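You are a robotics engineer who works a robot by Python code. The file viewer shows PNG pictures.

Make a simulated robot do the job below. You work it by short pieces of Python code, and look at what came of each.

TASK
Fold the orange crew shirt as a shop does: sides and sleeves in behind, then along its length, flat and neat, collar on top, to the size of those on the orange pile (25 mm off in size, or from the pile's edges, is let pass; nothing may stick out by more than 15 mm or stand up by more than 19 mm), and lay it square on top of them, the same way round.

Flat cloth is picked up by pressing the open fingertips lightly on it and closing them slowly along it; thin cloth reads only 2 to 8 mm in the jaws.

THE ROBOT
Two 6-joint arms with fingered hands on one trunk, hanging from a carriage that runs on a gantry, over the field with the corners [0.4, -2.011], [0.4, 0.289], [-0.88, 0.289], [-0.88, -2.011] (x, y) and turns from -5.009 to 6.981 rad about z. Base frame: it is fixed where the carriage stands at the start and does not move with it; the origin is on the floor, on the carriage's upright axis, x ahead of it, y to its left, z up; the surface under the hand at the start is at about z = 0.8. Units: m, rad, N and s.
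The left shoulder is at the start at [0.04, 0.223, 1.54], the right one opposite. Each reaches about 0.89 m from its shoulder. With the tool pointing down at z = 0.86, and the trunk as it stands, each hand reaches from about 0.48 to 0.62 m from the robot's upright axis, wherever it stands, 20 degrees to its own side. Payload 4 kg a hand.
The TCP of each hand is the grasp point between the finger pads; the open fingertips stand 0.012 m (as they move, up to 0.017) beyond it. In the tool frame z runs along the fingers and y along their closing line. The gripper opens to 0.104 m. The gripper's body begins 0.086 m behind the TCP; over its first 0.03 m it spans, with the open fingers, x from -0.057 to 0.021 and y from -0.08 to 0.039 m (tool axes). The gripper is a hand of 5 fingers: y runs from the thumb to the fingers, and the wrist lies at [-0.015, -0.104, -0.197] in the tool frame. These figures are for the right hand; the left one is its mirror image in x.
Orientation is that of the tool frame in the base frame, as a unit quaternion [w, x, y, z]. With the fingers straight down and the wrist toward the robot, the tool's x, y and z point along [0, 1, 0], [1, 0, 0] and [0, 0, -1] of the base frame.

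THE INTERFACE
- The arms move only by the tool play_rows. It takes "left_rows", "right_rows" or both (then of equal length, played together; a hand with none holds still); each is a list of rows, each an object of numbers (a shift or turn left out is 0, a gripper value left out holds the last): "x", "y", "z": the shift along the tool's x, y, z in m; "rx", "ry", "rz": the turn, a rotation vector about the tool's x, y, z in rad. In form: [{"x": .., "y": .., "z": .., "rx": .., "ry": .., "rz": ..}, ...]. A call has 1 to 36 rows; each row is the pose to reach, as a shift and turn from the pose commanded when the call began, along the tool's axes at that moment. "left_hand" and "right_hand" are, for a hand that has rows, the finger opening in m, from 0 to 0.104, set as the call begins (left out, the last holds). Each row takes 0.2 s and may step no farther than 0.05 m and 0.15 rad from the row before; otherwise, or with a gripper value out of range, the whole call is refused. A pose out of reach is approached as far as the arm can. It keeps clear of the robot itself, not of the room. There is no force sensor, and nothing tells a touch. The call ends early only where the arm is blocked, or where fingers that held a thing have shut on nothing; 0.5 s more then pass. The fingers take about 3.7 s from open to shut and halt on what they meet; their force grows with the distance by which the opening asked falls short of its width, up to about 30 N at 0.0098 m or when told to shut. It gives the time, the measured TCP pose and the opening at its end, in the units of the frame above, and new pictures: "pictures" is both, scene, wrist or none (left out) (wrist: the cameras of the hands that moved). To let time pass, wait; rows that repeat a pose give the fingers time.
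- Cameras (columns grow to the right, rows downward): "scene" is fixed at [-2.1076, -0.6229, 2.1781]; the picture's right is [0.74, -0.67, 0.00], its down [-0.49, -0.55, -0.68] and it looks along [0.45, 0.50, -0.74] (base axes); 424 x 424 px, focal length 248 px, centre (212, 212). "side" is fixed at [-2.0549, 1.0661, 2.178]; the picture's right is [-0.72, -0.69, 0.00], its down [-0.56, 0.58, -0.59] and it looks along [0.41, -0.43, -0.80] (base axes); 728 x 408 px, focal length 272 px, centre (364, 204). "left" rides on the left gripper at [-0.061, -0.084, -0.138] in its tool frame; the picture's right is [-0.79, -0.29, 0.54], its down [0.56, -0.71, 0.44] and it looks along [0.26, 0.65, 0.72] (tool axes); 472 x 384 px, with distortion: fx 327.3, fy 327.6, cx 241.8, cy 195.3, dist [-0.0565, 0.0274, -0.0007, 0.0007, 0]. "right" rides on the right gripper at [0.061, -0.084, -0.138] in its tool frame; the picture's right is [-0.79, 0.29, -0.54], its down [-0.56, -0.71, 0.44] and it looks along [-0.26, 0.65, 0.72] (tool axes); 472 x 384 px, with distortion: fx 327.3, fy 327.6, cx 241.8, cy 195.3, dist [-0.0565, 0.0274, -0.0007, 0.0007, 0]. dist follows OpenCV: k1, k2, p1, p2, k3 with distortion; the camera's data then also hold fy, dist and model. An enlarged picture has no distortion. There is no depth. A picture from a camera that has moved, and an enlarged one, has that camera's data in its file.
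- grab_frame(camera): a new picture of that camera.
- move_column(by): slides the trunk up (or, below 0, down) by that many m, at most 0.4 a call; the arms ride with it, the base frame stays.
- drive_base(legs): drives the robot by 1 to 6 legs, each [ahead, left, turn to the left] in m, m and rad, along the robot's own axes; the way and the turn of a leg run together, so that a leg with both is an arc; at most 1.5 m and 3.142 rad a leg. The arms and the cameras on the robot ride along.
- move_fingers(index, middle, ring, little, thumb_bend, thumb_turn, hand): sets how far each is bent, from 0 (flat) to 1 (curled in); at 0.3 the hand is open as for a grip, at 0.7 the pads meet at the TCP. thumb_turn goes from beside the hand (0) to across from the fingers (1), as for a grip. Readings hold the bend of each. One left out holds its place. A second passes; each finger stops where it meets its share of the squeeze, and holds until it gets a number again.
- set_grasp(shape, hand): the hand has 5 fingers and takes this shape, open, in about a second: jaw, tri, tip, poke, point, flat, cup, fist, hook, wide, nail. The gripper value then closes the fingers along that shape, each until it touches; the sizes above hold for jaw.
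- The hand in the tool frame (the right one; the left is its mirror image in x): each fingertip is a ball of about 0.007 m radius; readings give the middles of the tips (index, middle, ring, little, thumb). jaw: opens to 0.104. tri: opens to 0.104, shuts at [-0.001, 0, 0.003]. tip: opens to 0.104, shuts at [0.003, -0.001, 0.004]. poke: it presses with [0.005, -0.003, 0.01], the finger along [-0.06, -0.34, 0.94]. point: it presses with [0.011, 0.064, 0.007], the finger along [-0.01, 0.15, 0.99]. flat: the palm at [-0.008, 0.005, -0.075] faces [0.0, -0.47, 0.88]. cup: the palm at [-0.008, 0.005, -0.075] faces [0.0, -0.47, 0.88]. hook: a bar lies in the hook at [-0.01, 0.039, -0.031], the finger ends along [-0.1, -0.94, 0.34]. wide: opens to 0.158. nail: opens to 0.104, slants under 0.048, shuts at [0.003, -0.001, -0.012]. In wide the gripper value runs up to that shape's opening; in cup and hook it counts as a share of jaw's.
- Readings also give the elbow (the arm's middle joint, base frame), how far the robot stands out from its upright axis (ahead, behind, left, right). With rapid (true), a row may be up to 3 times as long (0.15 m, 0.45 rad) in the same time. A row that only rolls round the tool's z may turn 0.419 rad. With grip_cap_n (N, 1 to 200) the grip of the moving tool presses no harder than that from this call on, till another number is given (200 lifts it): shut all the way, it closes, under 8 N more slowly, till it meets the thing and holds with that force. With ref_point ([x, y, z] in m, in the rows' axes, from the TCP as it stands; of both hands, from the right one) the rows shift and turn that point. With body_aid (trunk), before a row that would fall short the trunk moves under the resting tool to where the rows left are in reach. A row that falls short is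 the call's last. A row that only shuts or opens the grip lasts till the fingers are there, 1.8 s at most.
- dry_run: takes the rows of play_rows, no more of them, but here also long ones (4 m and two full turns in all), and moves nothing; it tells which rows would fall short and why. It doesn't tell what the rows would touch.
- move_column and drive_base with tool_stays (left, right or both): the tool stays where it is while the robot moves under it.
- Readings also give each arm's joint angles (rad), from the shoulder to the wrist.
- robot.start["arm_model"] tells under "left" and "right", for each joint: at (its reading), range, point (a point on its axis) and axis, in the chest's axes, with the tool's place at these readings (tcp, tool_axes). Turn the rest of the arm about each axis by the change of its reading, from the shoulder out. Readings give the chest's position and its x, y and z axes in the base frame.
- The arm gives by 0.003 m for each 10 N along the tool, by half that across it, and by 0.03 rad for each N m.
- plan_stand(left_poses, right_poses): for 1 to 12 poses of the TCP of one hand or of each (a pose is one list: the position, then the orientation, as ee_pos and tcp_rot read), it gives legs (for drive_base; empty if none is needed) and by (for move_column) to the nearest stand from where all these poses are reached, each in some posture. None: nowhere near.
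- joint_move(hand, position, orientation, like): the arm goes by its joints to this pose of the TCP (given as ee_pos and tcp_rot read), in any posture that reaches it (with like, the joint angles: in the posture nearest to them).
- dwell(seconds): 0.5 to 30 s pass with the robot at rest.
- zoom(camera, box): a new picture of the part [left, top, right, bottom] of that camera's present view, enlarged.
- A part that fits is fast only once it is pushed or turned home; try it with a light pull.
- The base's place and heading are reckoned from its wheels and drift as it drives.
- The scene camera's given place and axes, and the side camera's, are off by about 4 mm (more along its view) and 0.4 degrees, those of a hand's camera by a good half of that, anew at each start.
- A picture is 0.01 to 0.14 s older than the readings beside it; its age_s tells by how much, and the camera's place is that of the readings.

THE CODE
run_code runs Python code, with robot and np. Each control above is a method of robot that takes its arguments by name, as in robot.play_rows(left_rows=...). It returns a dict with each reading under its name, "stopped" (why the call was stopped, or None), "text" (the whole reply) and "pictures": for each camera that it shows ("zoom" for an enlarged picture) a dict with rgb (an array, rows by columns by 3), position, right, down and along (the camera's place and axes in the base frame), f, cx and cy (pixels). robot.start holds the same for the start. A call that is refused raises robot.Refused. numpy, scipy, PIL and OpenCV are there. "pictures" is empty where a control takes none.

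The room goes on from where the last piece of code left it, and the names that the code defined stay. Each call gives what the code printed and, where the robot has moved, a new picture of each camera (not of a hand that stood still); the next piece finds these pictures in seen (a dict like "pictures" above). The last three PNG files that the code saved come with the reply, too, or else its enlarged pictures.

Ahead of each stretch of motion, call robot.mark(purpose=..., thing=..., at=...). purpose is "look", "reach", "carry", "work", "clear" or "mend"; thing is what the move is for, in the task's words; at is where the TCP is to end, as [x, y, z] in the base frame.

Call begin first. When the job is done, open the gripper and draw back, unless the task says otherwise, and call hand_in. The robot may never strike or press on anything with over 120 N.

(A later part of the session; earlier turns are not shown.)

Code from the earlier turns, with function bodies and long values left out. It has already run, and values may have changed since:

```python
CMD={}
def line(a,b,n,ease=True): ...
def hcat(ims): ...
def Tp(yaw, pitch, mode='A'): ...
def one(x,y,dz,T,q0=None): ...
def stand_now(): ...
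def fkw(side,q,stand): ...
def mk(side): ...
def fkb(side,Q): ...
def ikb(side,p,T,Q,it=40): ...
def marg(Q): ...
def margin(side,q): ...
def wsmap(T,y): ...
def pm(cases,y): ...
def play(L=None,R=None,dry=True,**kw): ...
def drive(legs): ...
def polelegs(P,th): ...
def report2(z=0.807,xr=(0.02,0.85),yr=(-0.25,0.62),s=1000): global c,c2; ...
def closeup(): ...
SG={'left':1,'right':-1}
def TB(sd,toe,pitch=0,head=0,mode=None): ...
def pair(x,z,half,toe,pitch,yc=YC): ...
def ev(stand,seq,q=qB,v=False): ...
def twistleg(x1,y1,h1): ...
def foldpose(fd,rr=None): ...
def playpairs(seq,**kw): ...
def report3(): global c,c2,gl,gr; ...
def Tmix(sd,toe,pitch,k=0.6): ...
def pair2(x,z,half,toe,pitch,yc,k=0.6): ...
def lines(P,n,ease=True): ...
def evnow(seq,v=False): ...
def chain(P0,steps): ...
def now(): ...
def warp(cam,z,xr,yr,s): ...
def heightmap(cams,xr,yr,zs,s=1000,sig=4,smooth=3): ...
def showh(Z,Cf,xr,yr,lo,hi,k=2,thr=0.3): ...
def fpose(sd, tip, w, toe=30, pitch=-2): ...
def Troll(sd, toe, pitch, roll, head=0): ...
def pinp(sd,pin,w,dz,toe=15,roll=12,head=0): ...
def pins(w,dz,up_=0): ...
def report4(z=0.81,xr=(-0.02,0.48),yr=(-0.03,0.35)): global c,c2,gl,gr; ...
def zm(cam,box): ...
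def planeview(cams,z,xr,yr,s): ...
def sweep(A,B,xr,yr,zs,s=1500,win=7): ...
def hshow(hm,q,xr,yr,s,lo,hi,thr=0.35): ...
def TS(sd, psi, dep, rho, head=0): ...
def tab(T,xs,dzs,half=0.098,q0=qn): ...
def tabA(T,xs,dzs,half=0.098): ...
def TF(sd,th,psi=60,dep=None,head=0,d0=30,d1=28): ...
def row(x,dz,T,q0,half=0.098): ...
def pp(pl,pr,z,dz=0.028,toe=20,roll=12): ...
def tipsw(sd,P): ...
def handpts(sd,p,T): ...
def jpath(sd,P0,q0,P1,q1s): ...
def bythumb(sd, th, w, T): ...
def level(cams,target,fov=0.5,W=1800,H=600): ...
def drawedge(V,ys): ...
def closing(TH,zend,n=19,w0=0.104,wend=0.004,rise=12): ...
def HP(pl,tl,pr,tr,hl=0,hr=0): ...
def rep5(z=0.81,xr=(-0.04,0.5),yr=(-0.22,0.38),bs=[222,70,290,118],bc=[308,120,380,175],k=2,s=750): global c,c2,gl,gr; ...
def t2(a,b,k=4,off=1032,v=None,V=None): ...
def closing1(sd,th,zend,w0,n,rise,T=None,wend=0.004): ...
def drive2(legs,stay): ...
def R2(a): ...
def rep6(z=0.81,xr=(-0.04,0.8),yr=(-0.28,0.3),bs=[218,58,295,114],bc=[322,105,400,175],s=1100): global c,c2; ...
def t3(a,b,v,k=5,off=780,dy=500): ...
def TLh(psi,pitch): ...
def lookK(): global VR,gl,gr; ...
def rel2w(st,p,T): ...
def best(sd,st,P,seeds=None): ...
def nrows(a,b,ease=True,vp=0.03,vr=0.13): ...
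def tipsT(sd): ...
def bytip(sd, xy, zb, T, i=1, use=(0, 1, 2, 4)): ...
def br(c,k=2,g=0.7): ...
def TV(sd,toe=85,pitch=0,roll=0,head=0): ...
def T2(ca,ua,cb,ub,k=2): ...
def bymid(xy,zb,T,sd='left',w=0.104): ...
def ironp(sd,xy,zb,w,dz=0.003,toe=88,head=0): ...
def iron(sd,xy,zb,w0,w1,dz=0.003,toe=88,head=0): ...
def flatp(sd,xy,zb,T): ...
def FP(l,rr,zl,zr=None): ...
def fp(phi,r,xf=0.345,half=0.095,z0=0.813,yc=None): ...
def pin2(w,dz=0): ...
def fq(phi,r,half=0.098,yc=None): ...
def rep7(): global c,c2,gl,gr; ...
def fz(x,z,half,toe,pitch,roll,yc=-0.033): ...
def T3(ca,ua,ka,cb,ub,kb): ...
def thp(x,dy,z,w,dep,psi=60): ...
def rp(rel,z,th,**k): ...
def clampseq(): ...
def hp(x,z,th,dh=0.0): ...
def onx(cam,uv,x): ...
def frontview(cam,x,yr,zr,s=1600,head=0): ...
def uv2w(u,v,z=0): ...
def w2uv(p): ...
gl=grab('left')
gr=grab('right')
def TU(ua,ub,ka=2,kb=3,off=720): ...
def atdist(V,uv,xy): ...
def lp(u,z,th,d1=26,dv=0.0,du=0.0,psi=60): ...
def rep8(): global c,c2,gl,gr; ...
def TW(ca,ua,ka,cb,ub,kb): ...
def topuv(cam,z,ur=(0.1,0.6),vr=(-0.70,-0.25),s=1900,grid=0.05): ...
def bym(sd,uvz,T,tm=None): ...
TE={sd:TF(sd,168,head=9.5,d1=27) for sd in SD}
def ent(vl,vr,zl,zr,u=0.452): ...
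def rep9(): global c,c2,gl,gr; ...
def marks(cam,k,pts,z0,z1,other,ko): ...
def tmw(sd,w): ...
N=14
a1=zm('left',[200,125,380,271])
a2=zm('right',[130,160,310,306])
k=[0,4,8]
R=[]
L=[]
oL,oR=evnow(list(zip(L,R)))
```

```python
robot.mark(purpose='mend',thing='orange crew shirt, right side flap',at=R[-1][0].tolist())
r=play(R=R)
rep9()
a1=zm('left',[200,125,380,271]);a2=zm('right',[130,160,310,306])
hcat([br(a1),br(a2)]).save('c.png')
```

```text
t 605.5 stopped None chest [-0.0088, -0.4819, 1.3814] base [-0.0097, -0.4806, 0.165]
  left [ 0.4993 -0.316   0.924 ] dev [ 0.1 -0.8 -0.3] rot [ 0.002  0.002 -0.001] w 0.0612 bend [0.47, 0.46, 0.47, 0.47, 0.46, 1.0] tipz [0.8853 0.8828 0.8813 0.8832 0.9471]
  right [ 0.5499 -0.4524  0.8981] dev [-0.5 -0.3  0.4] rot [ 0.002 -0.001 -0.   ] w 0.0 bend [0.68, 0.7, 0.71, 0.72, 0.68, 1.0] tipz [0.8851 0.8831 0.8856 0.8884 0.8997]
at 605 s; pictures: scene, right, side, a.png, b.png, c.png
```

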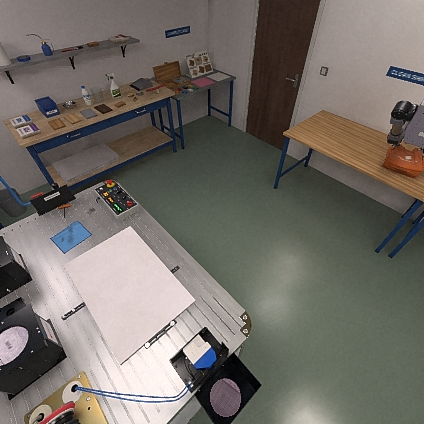

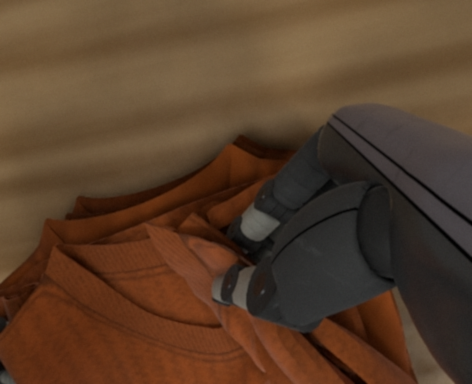

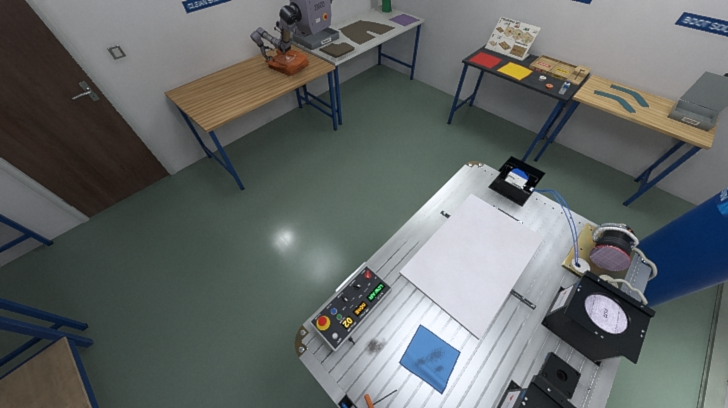

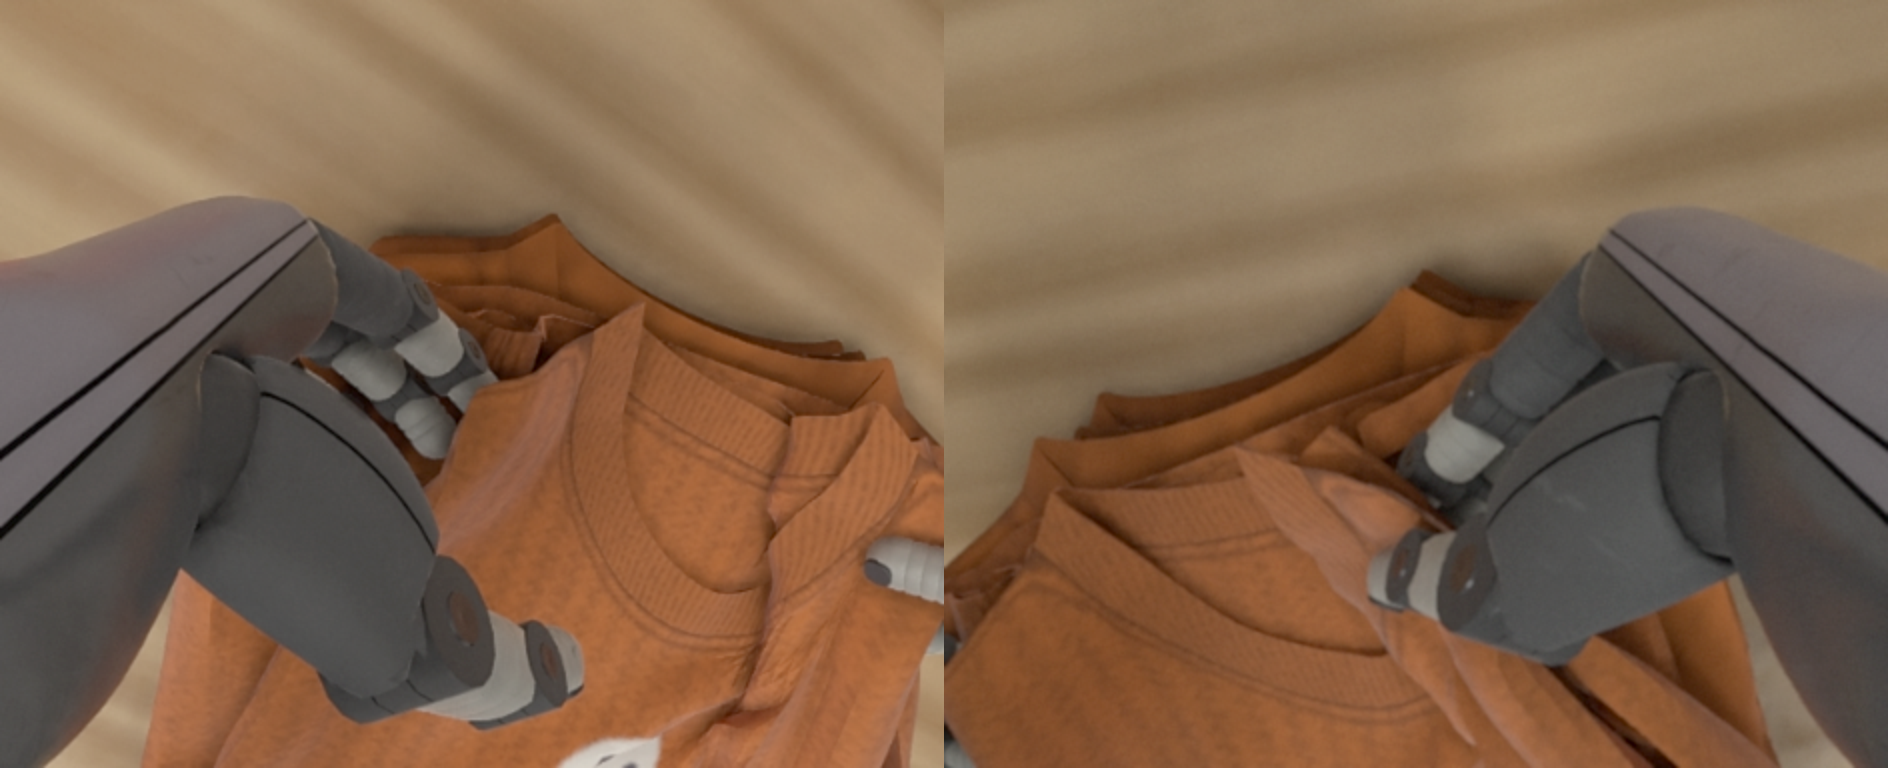

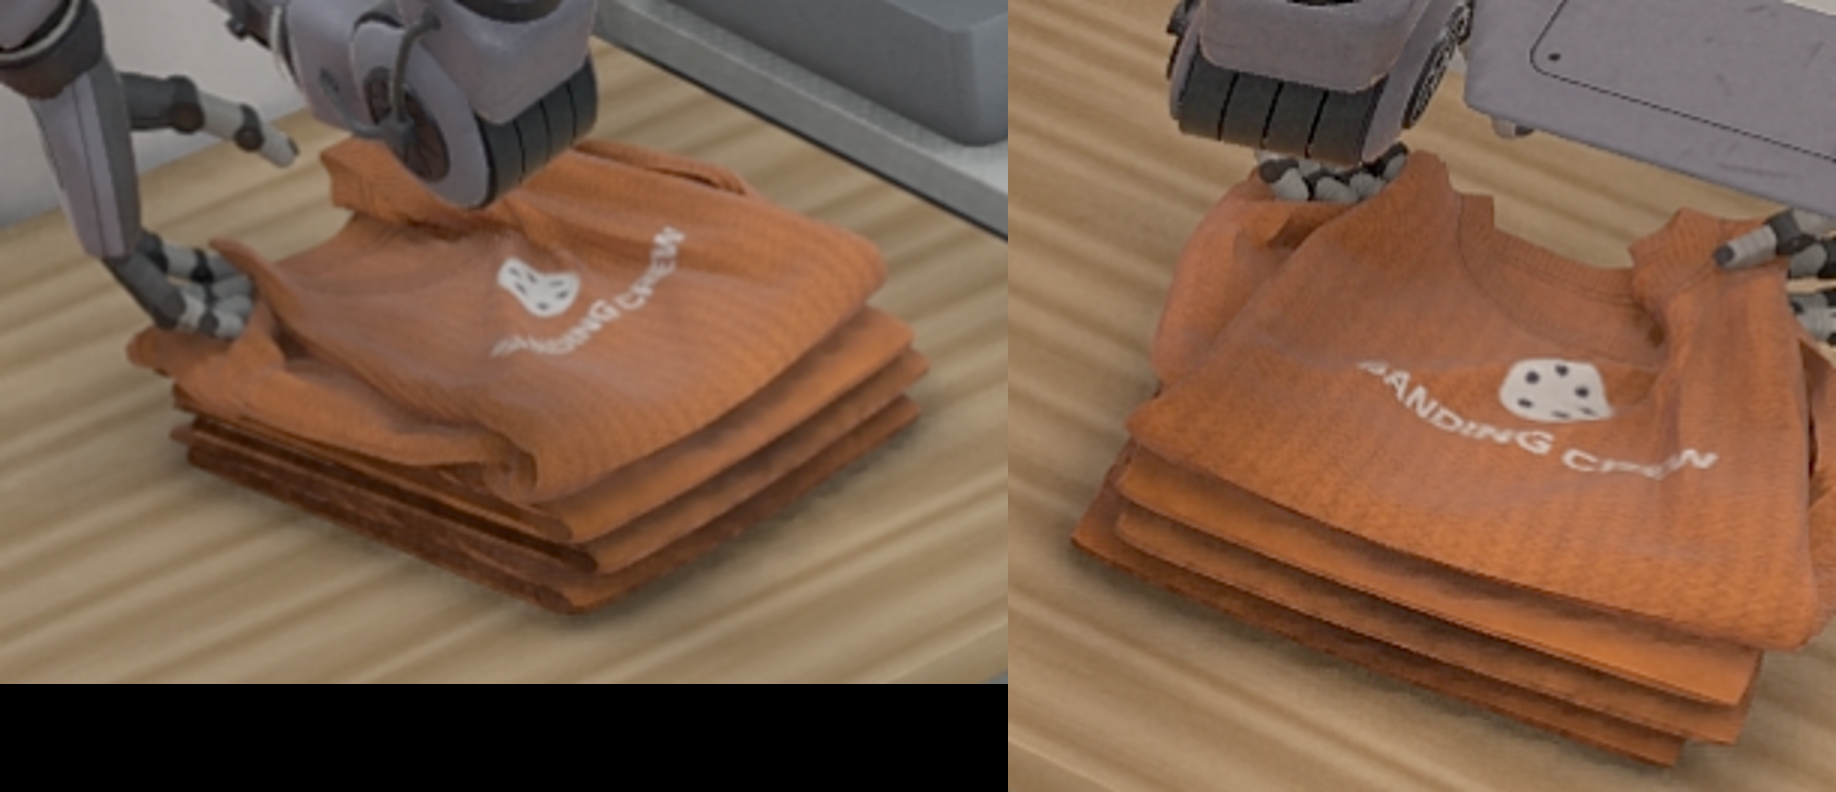

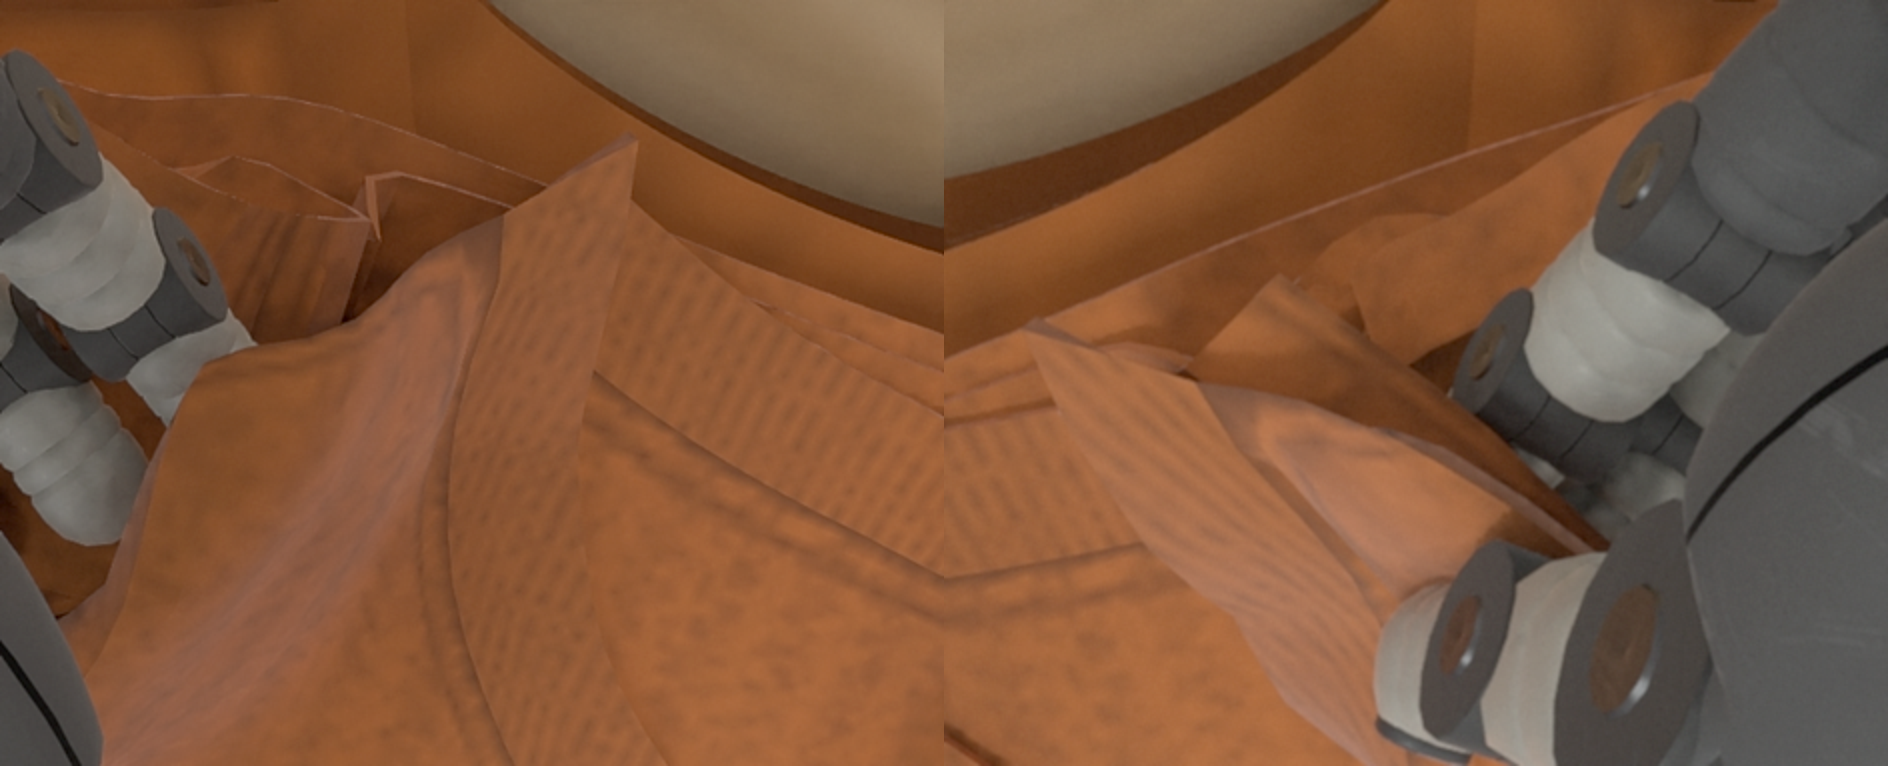

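```python
hcat([topuv(g,0.875,(0.25,0.56),s=2000) for g in(gl,gr)]).save('u.png')
L=[]
for i in range(1,14):
    w=max(0.0,0.06-0.028*max(0,0.2*i-0.05))
    L.append(bym('left',(np.interp(i,[0,5,13],[0.446,0.447,0.447]),np.interp(i,[0,5,9,13],[-0.377,-0.386,-0.388,-0.386]),np.interp(i,[0,5,13],[0.889,0.901,0.908])),TE['left'],tmw('left',w)))
oL,oR=evnow([(l,CMD['right']) for l in L]);assert min(o[2] for o in oL+oR)>0.04 and max(o[0] for o in oL+oR)<0.001 and min(o[1] for o in oL+oR)>0.02
robot.mark(purpose='mend',thing='orange crew shirt, left shoulder',at=L[-1][0].tolist())
r=play(L=L,lh=0.0,grip_cap_n=25)
rep9()
```

```text
err 0.0000 margin 0.08 sv 0.093 clear 0.069
t 608.5 stopped None chest [-0.0088, -0.482, 1.3814] base [-0.0097, -0.4806, 0.165]
  left [ 0.5119 -0.3107  0.9171] dev [-0.5 -0.7 -0.6] rot [ 0.002  0.002 -0.001] w 0.0 bend [0.7, 0.71, 0.72, 0.72, 0.7, 1.0] tipz [0.9054 0.9052 0.9059 0.9077 0.9132]
  right [ 0.5499 -0.4525  0.8982] dev [-0.5 -0.4  0.5] rot [ 0.002 -0.001 -0.   ] w 0.0 bend [0.68, 0.7, 0.71, 0.72, 0.68, 1.0] tipz [0.8852 0.8832 0.8857 0.8885 0.8998]
at 611 s; pictures: scene, left, side, u.png, a.png, b.png
```

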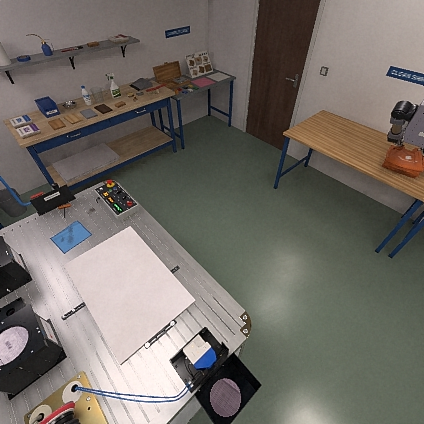

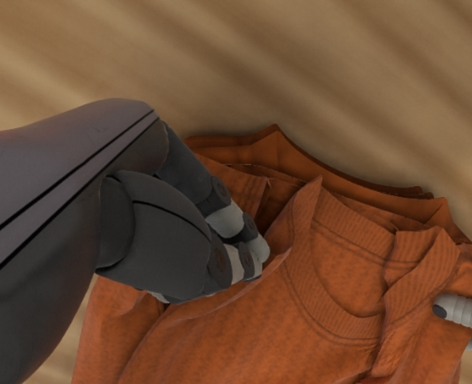

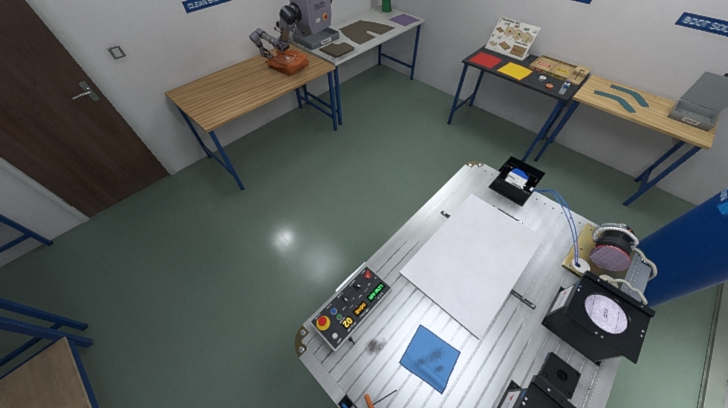

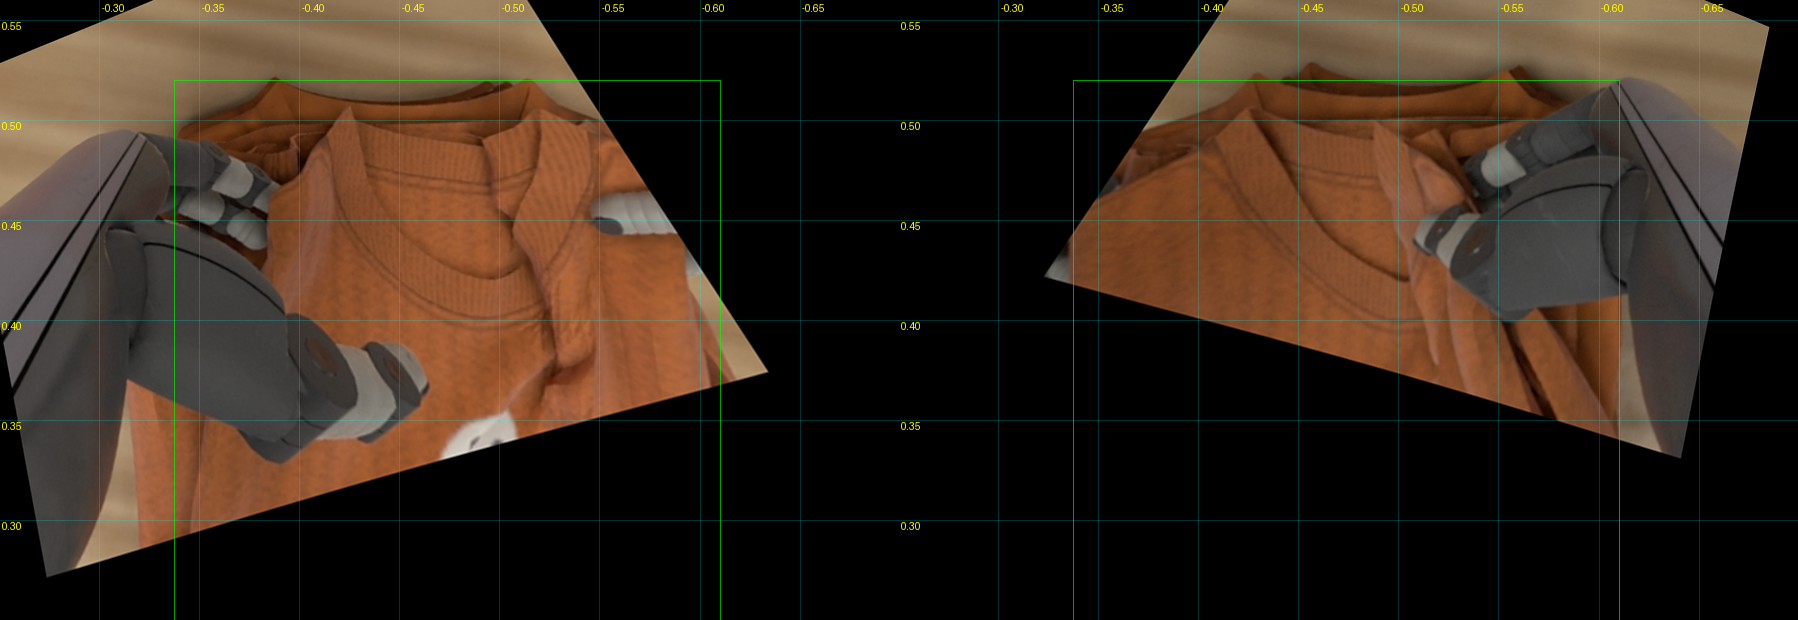

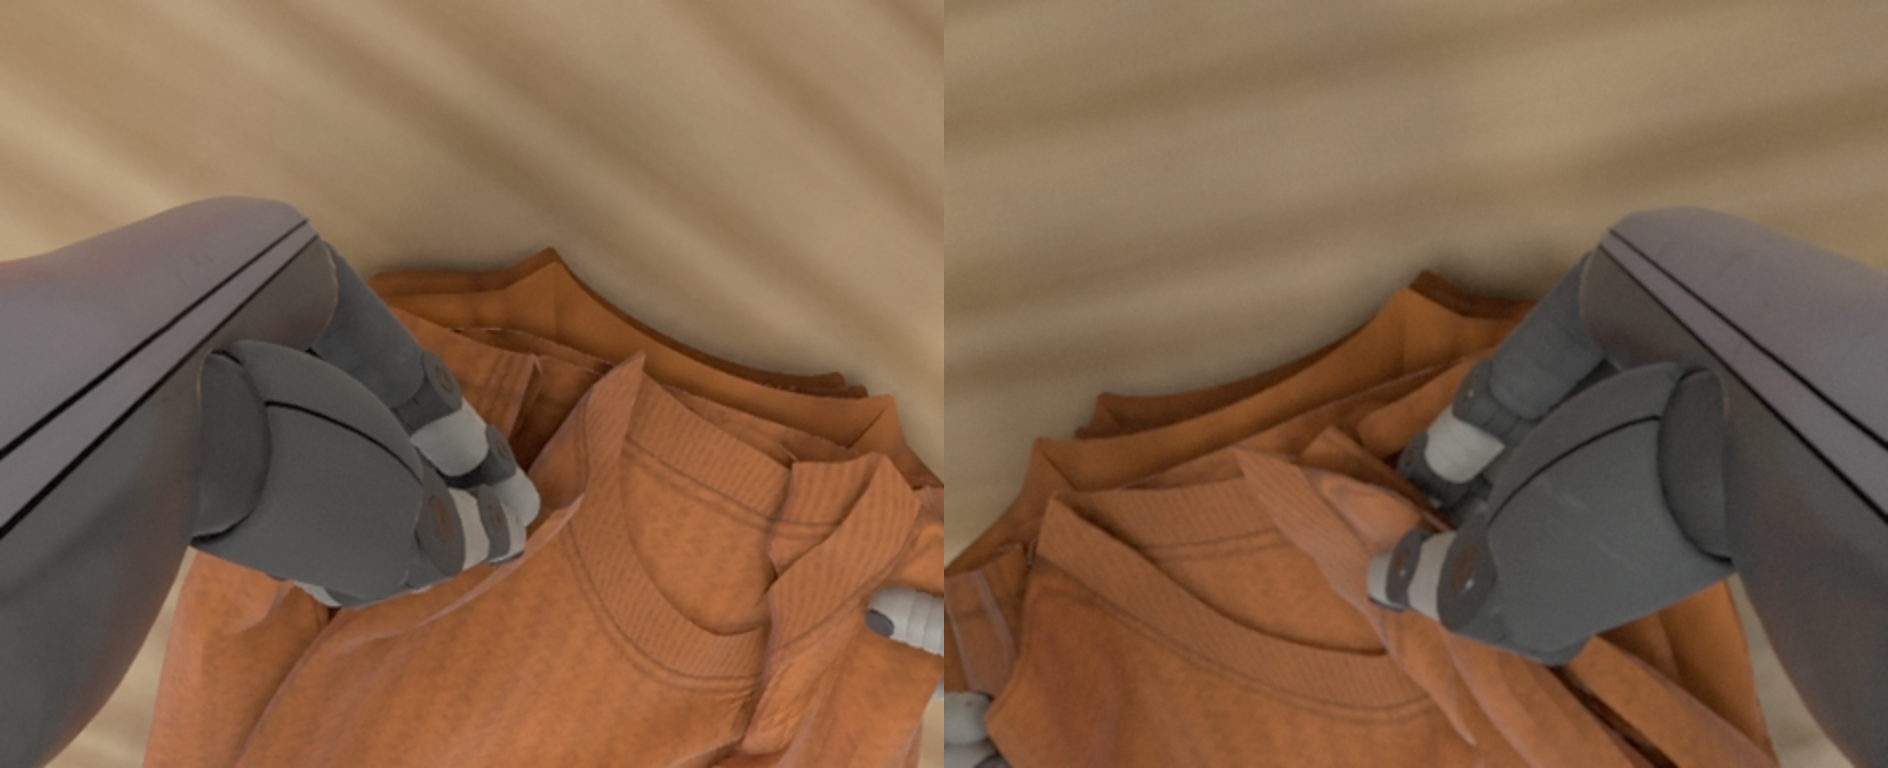

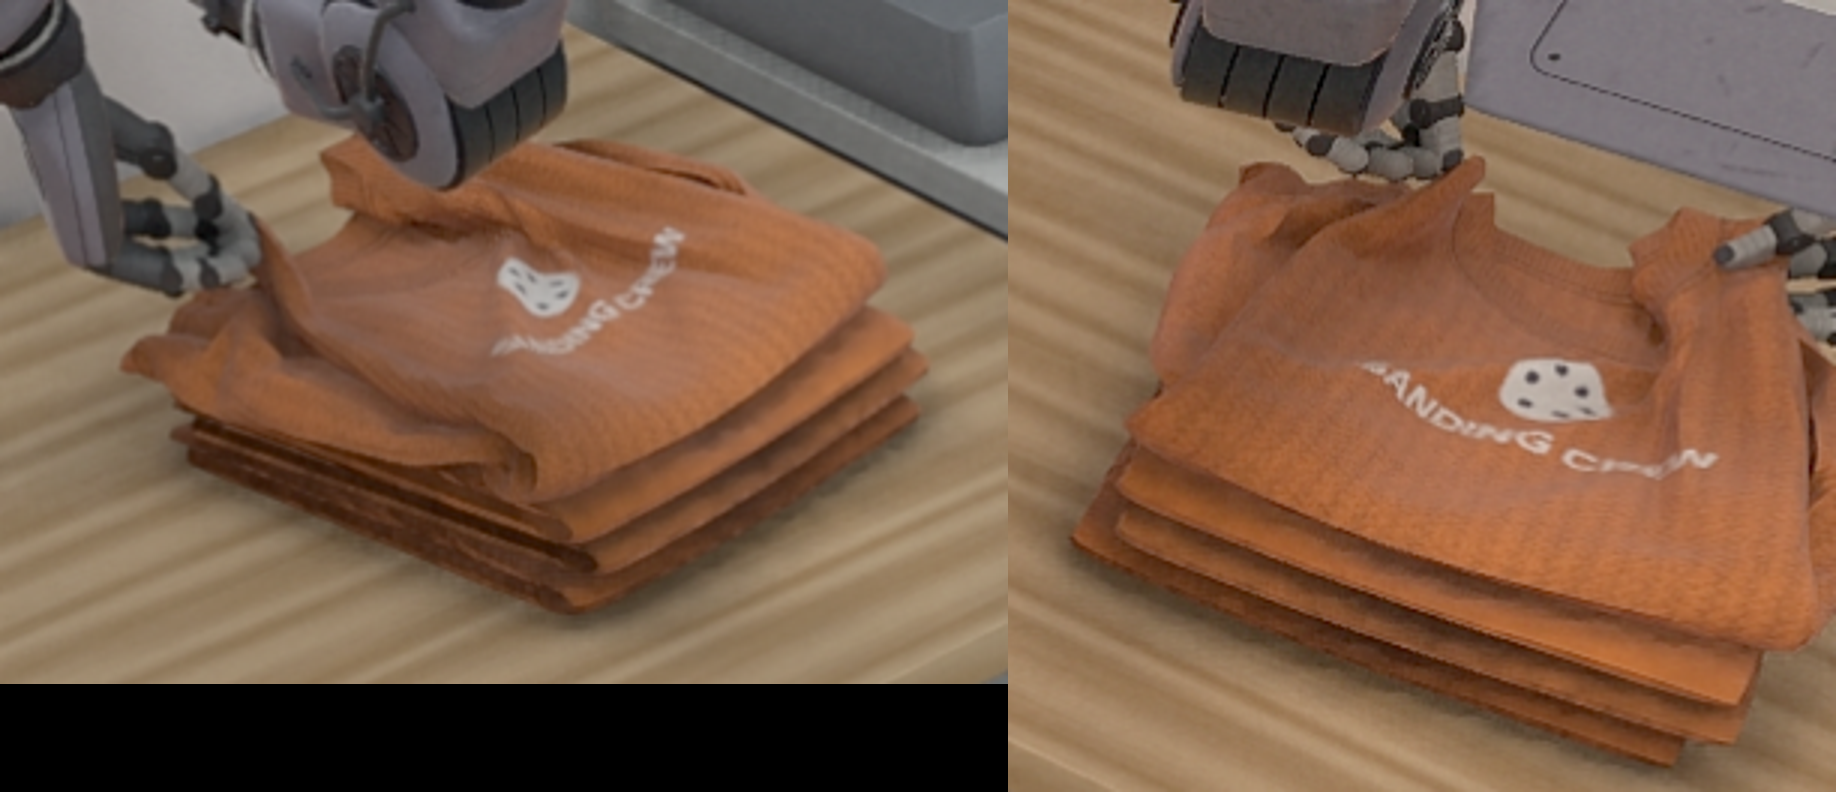

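```python
L=line(CMD['left'],(CMD['left'][0]+uv2w(0.0,0.05,0.055),TF('left',150,head=9.5,d1=27)),9,True);R=[]
for i in range(1,10):
    w=min(0.045,0.028*max(0,0.2*i-0.05))
    R.append(bym('right',(0.461,np.interp(i,[0,9],[-0.541,-0.538]),np.interp(i,[0,9],[0.888,0.884])),TE['right'],tmw('right',w)))
oL,oR=evnow(list(zip(L,R)));assert min(o[2] for o in oL+oR)>0.04 and max(o[0] for o in oL+oR)<0.001 and min(o[1] for o in oL+oR)>0.02
robot.mark(purpose='mend',thing='orange crew shirt, let go of the right flap',at=R[-1][0].tolist())
r=play(L=L,R=R,lh=0.045,rh=0.045)
rep9()
a1=zm('left',[180,170,440,381]);a2=zm('right',[130,160,310,306])
hcat([br(a1),br(a2)]).save('c.png')
```

```text
err 0.0000 margin 0.06 sv 0.094 clear 0.077
t 614.8 stopped None chest [-0.0088, -0.4821, 1.3813] base [-0.0097, -0.4806, 0.165]
  left [ 0.5038 -0.2621  0.9726] dev [-0.3 -1.4 -0.1] rot [0.004 0.001 0.004] w 0.0446 bend [0.53, 0.53, 0.53, 0.53, 0.53, 1.0] tipz [0.9465 0.9383 0.9331 0.9312 0.9847]
  right [ 0.5397 -0.4424  0.9127] dev [ 0.2 -0.3  0.3] rot [ 0.002  0.    -0.002] w 0.0453 bend [0.52, 0.52, 0.52, 0.53, 0.53, 1.0] tipz [0.8809 0.8777 0.8762 0.8784 0.9305]
at 615 s; pictures: scene, right, left, side, a.png, b.png, c.png
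```

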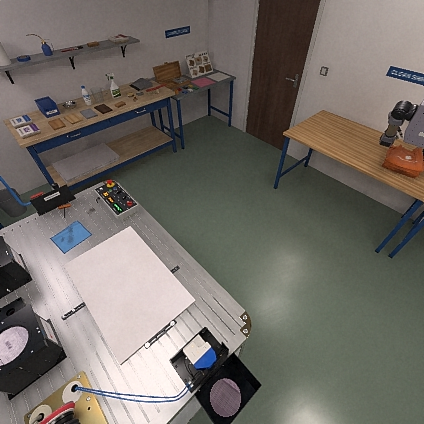

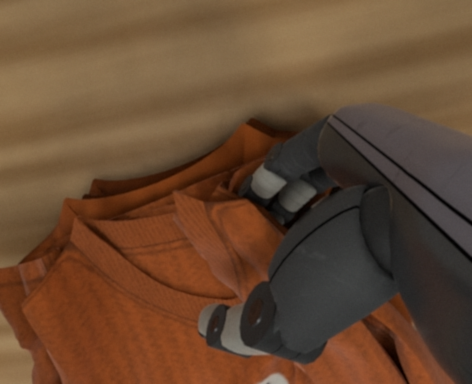

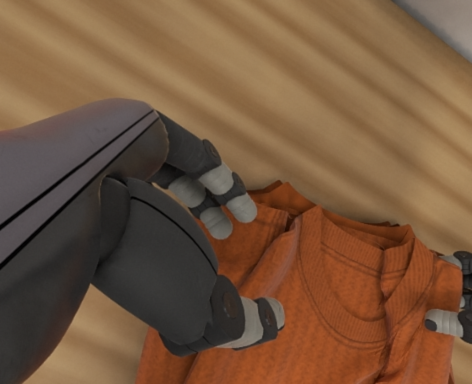

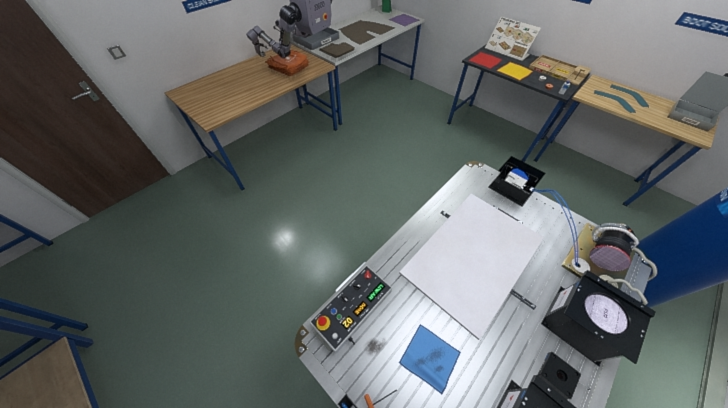

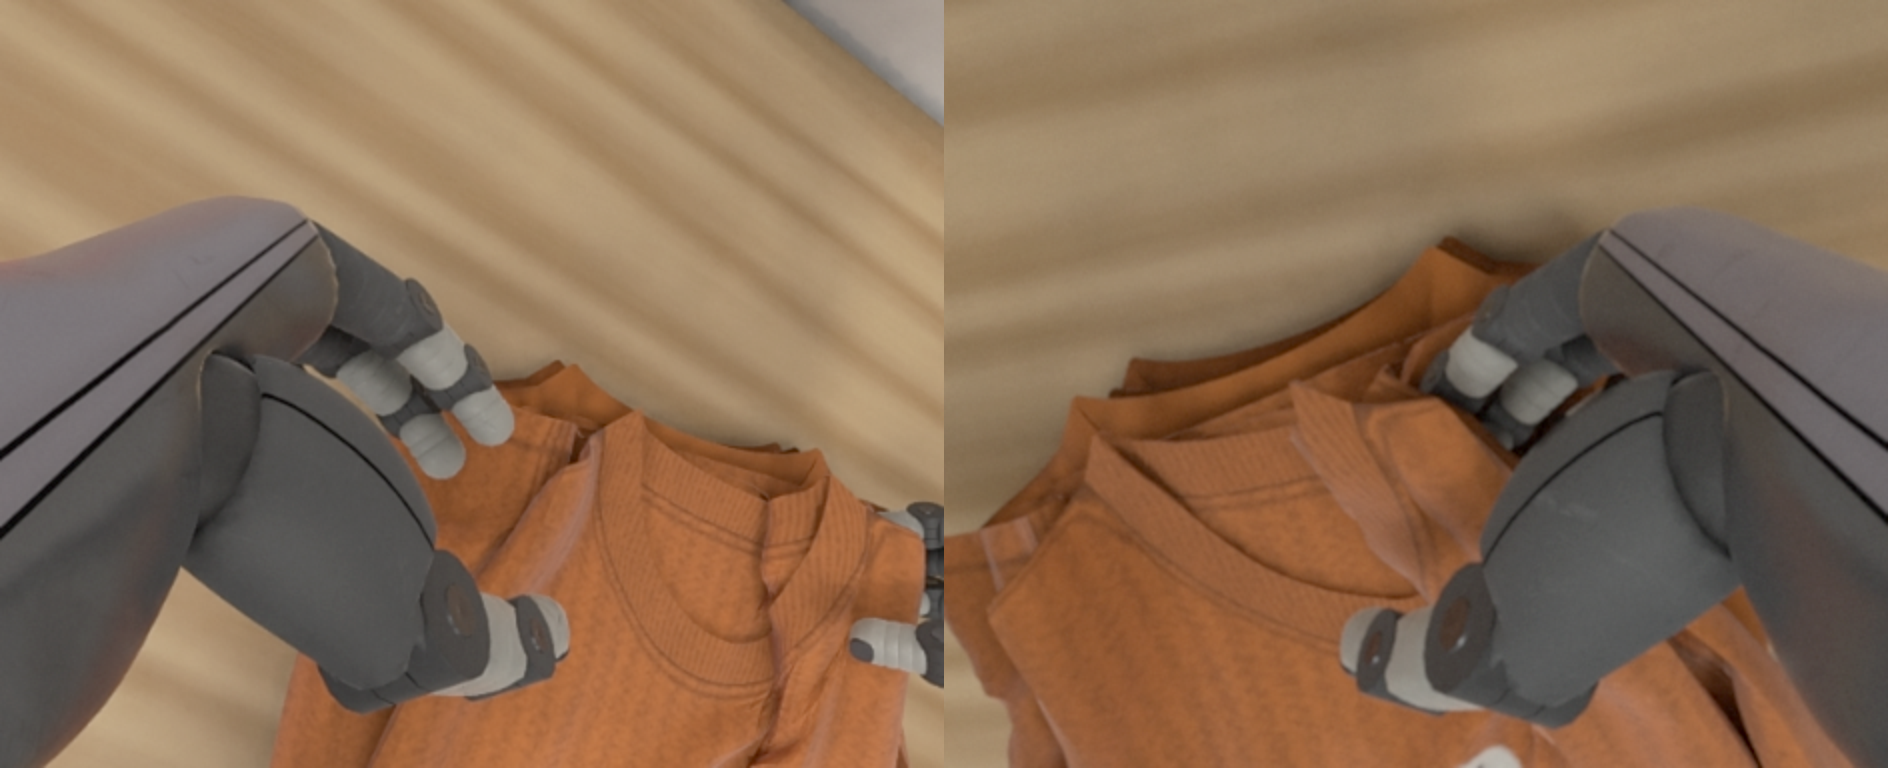

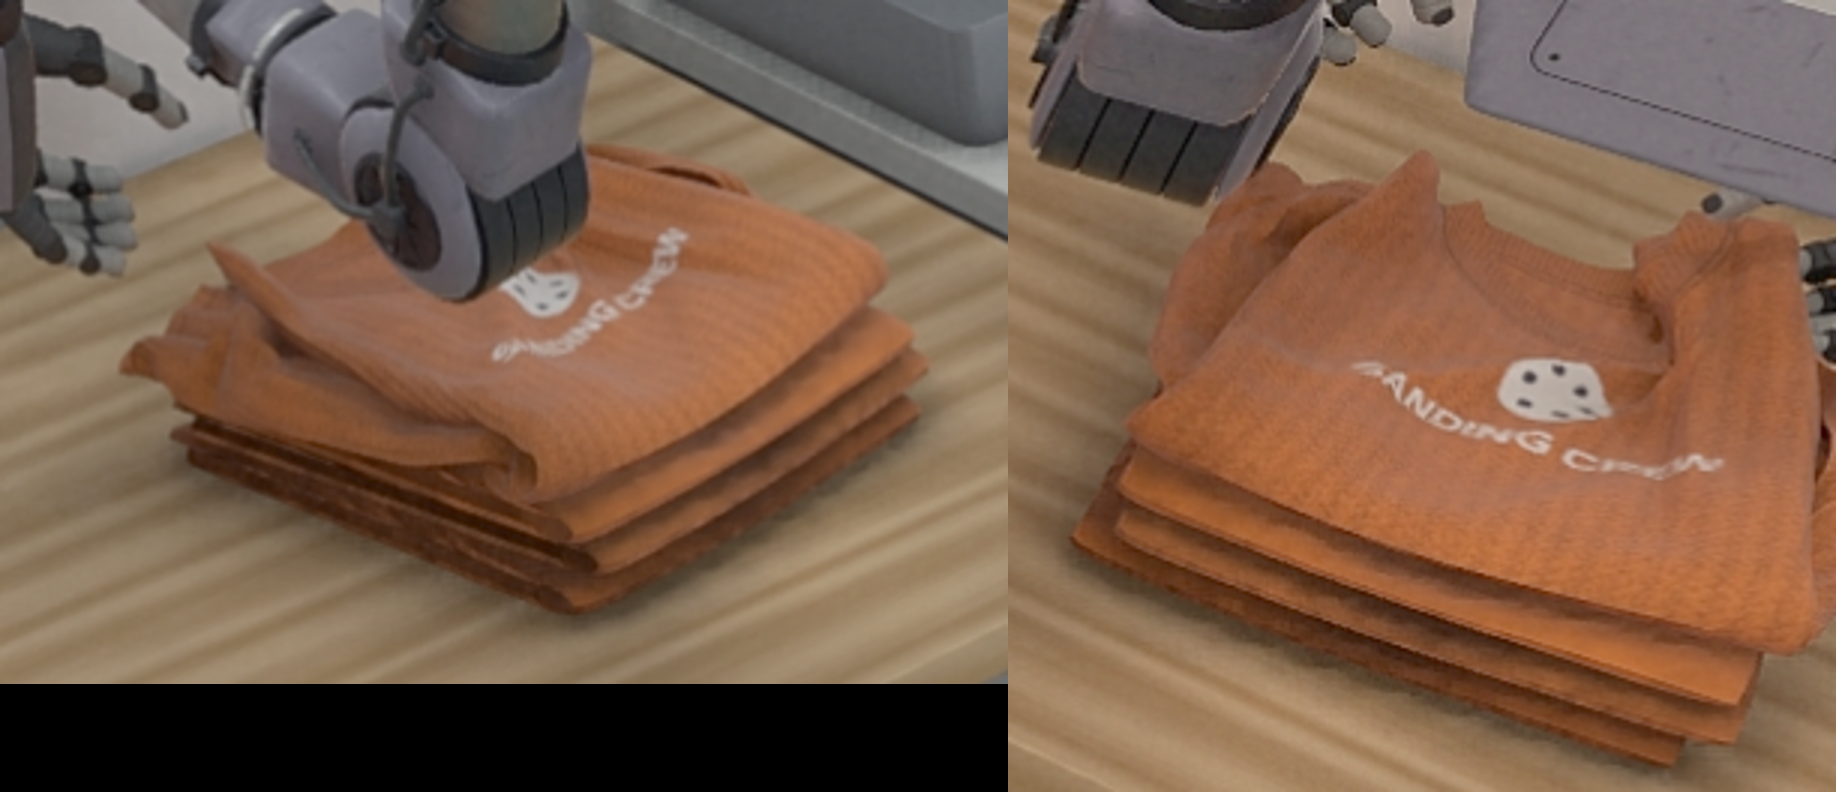

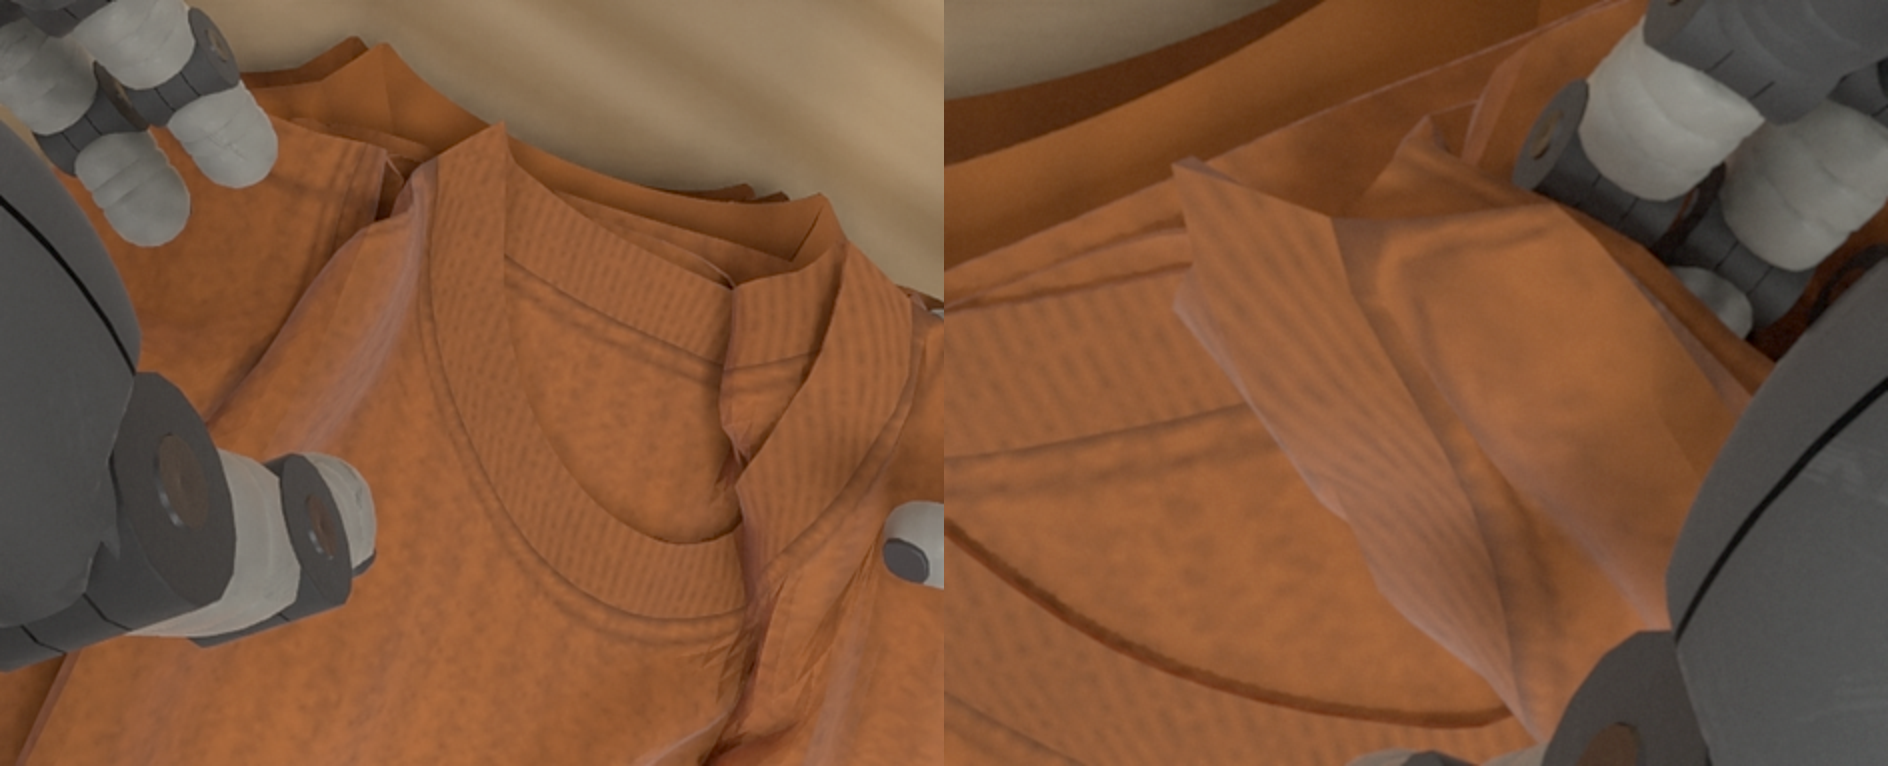

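```python
k=[0,3,8,11];R=[]
for i in range(1,12):
    R.append(bym('right',(np.interp(i,k,[0.461,0.478,0.528,0.545]),np.interp(i,k,[-0.538,-0.536,-0.542,-0.562]),np.interp(i,k,[0.884,0.885,0.885,0.90])),TE['right'],tmw('right',0.045)))
oL,oR=evnow([(CMD['left'],x) for x in R]);print([round(o[2],3) for o in oR],handpts('right',*R[-1]).max(0))
```

```text
err 0.0001 margin 0.07 sv 0.008 clear 0.117
[np.float64(0.1), np.float64(0.096), np.float64(0.092), np.float64(0.084), np.float64(0.075), np.float64(0.065), np.float64(0.052), np.float64(0.036), np.float64(0.03), np.float64(0.022), np.float64(0.008)] [ 0.707  -0.4262  1.116 ]
at 615 s; pictures: none, as the robot has not moved
```

```python
k=[0,4,8,11];R=[]
for i in range(1,12):
    T=TF('right',np.interp(i,k,[168,166,156,146]),head=9.5,d1=27)
    R.append(bym('right',(np.interp(i,k,[0.461,0.486,0.526,0.545]),np.interp(i,k,[-0.538,-0.536,-0.543,-0.565]),np.interp(i,k,[0.884,0.886,0.891,0.912])),T,tmw('right',0.045)))
oL,oR=evnow([(CMD['left'],x) for x in R]);print([round(o[2],3) for o in oR]);assert min(o[2] for o in oL+oR)>0.04 and max(o[0] for o in oL+oR)<0.001 and min(o[1] for o in oL+oR)>0.02
r=play(R=R)
rep9()
a2=zm('right',[100,190,340,384])
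hcat([br(a2)]).save('c.png')
```

```text
err 0.0001 margin 0.06 sv 0.090 clear 0.118
[np.float64(0.101), np.float64(0.098), np.float64(0.095), np.float64(0.092), np.float64(0.092), np.float64(0.092), np.float64(0.091), np.float64(0.09), np.float64(0.096), np.float64(0.101), np.float64(0.104)]
t 617.3 stopped None chest [-0.0089, -0.482, 1.3813] base [-0.0097, -0.4806, 0.165]
  left [ 0.5036 -0.262   0.9725] dev [-0.5 -1.3 -0.2] rot [0.002 0.003 0.002] w 0.0446 bend [0.53, 0.53, 0.53, 0.53, 0.53, 1.0] tipz [0.9463 0.9382 0.933  0.931  0.9847]
  right [ 0.6165 -0.4584  0.9394] dev [-0.7 -0.2  0.7] rot [-0.002  0.001  0.002] w 0.0453 bend [0.52, 0.53, 0.52, 0.53, 0.53, 1.0] tipz [0.9148 0.9062 0.8993 0.8958 0.9519]
at 617 s; pictures: scene, right, side, a.png, b.png, c.png
```

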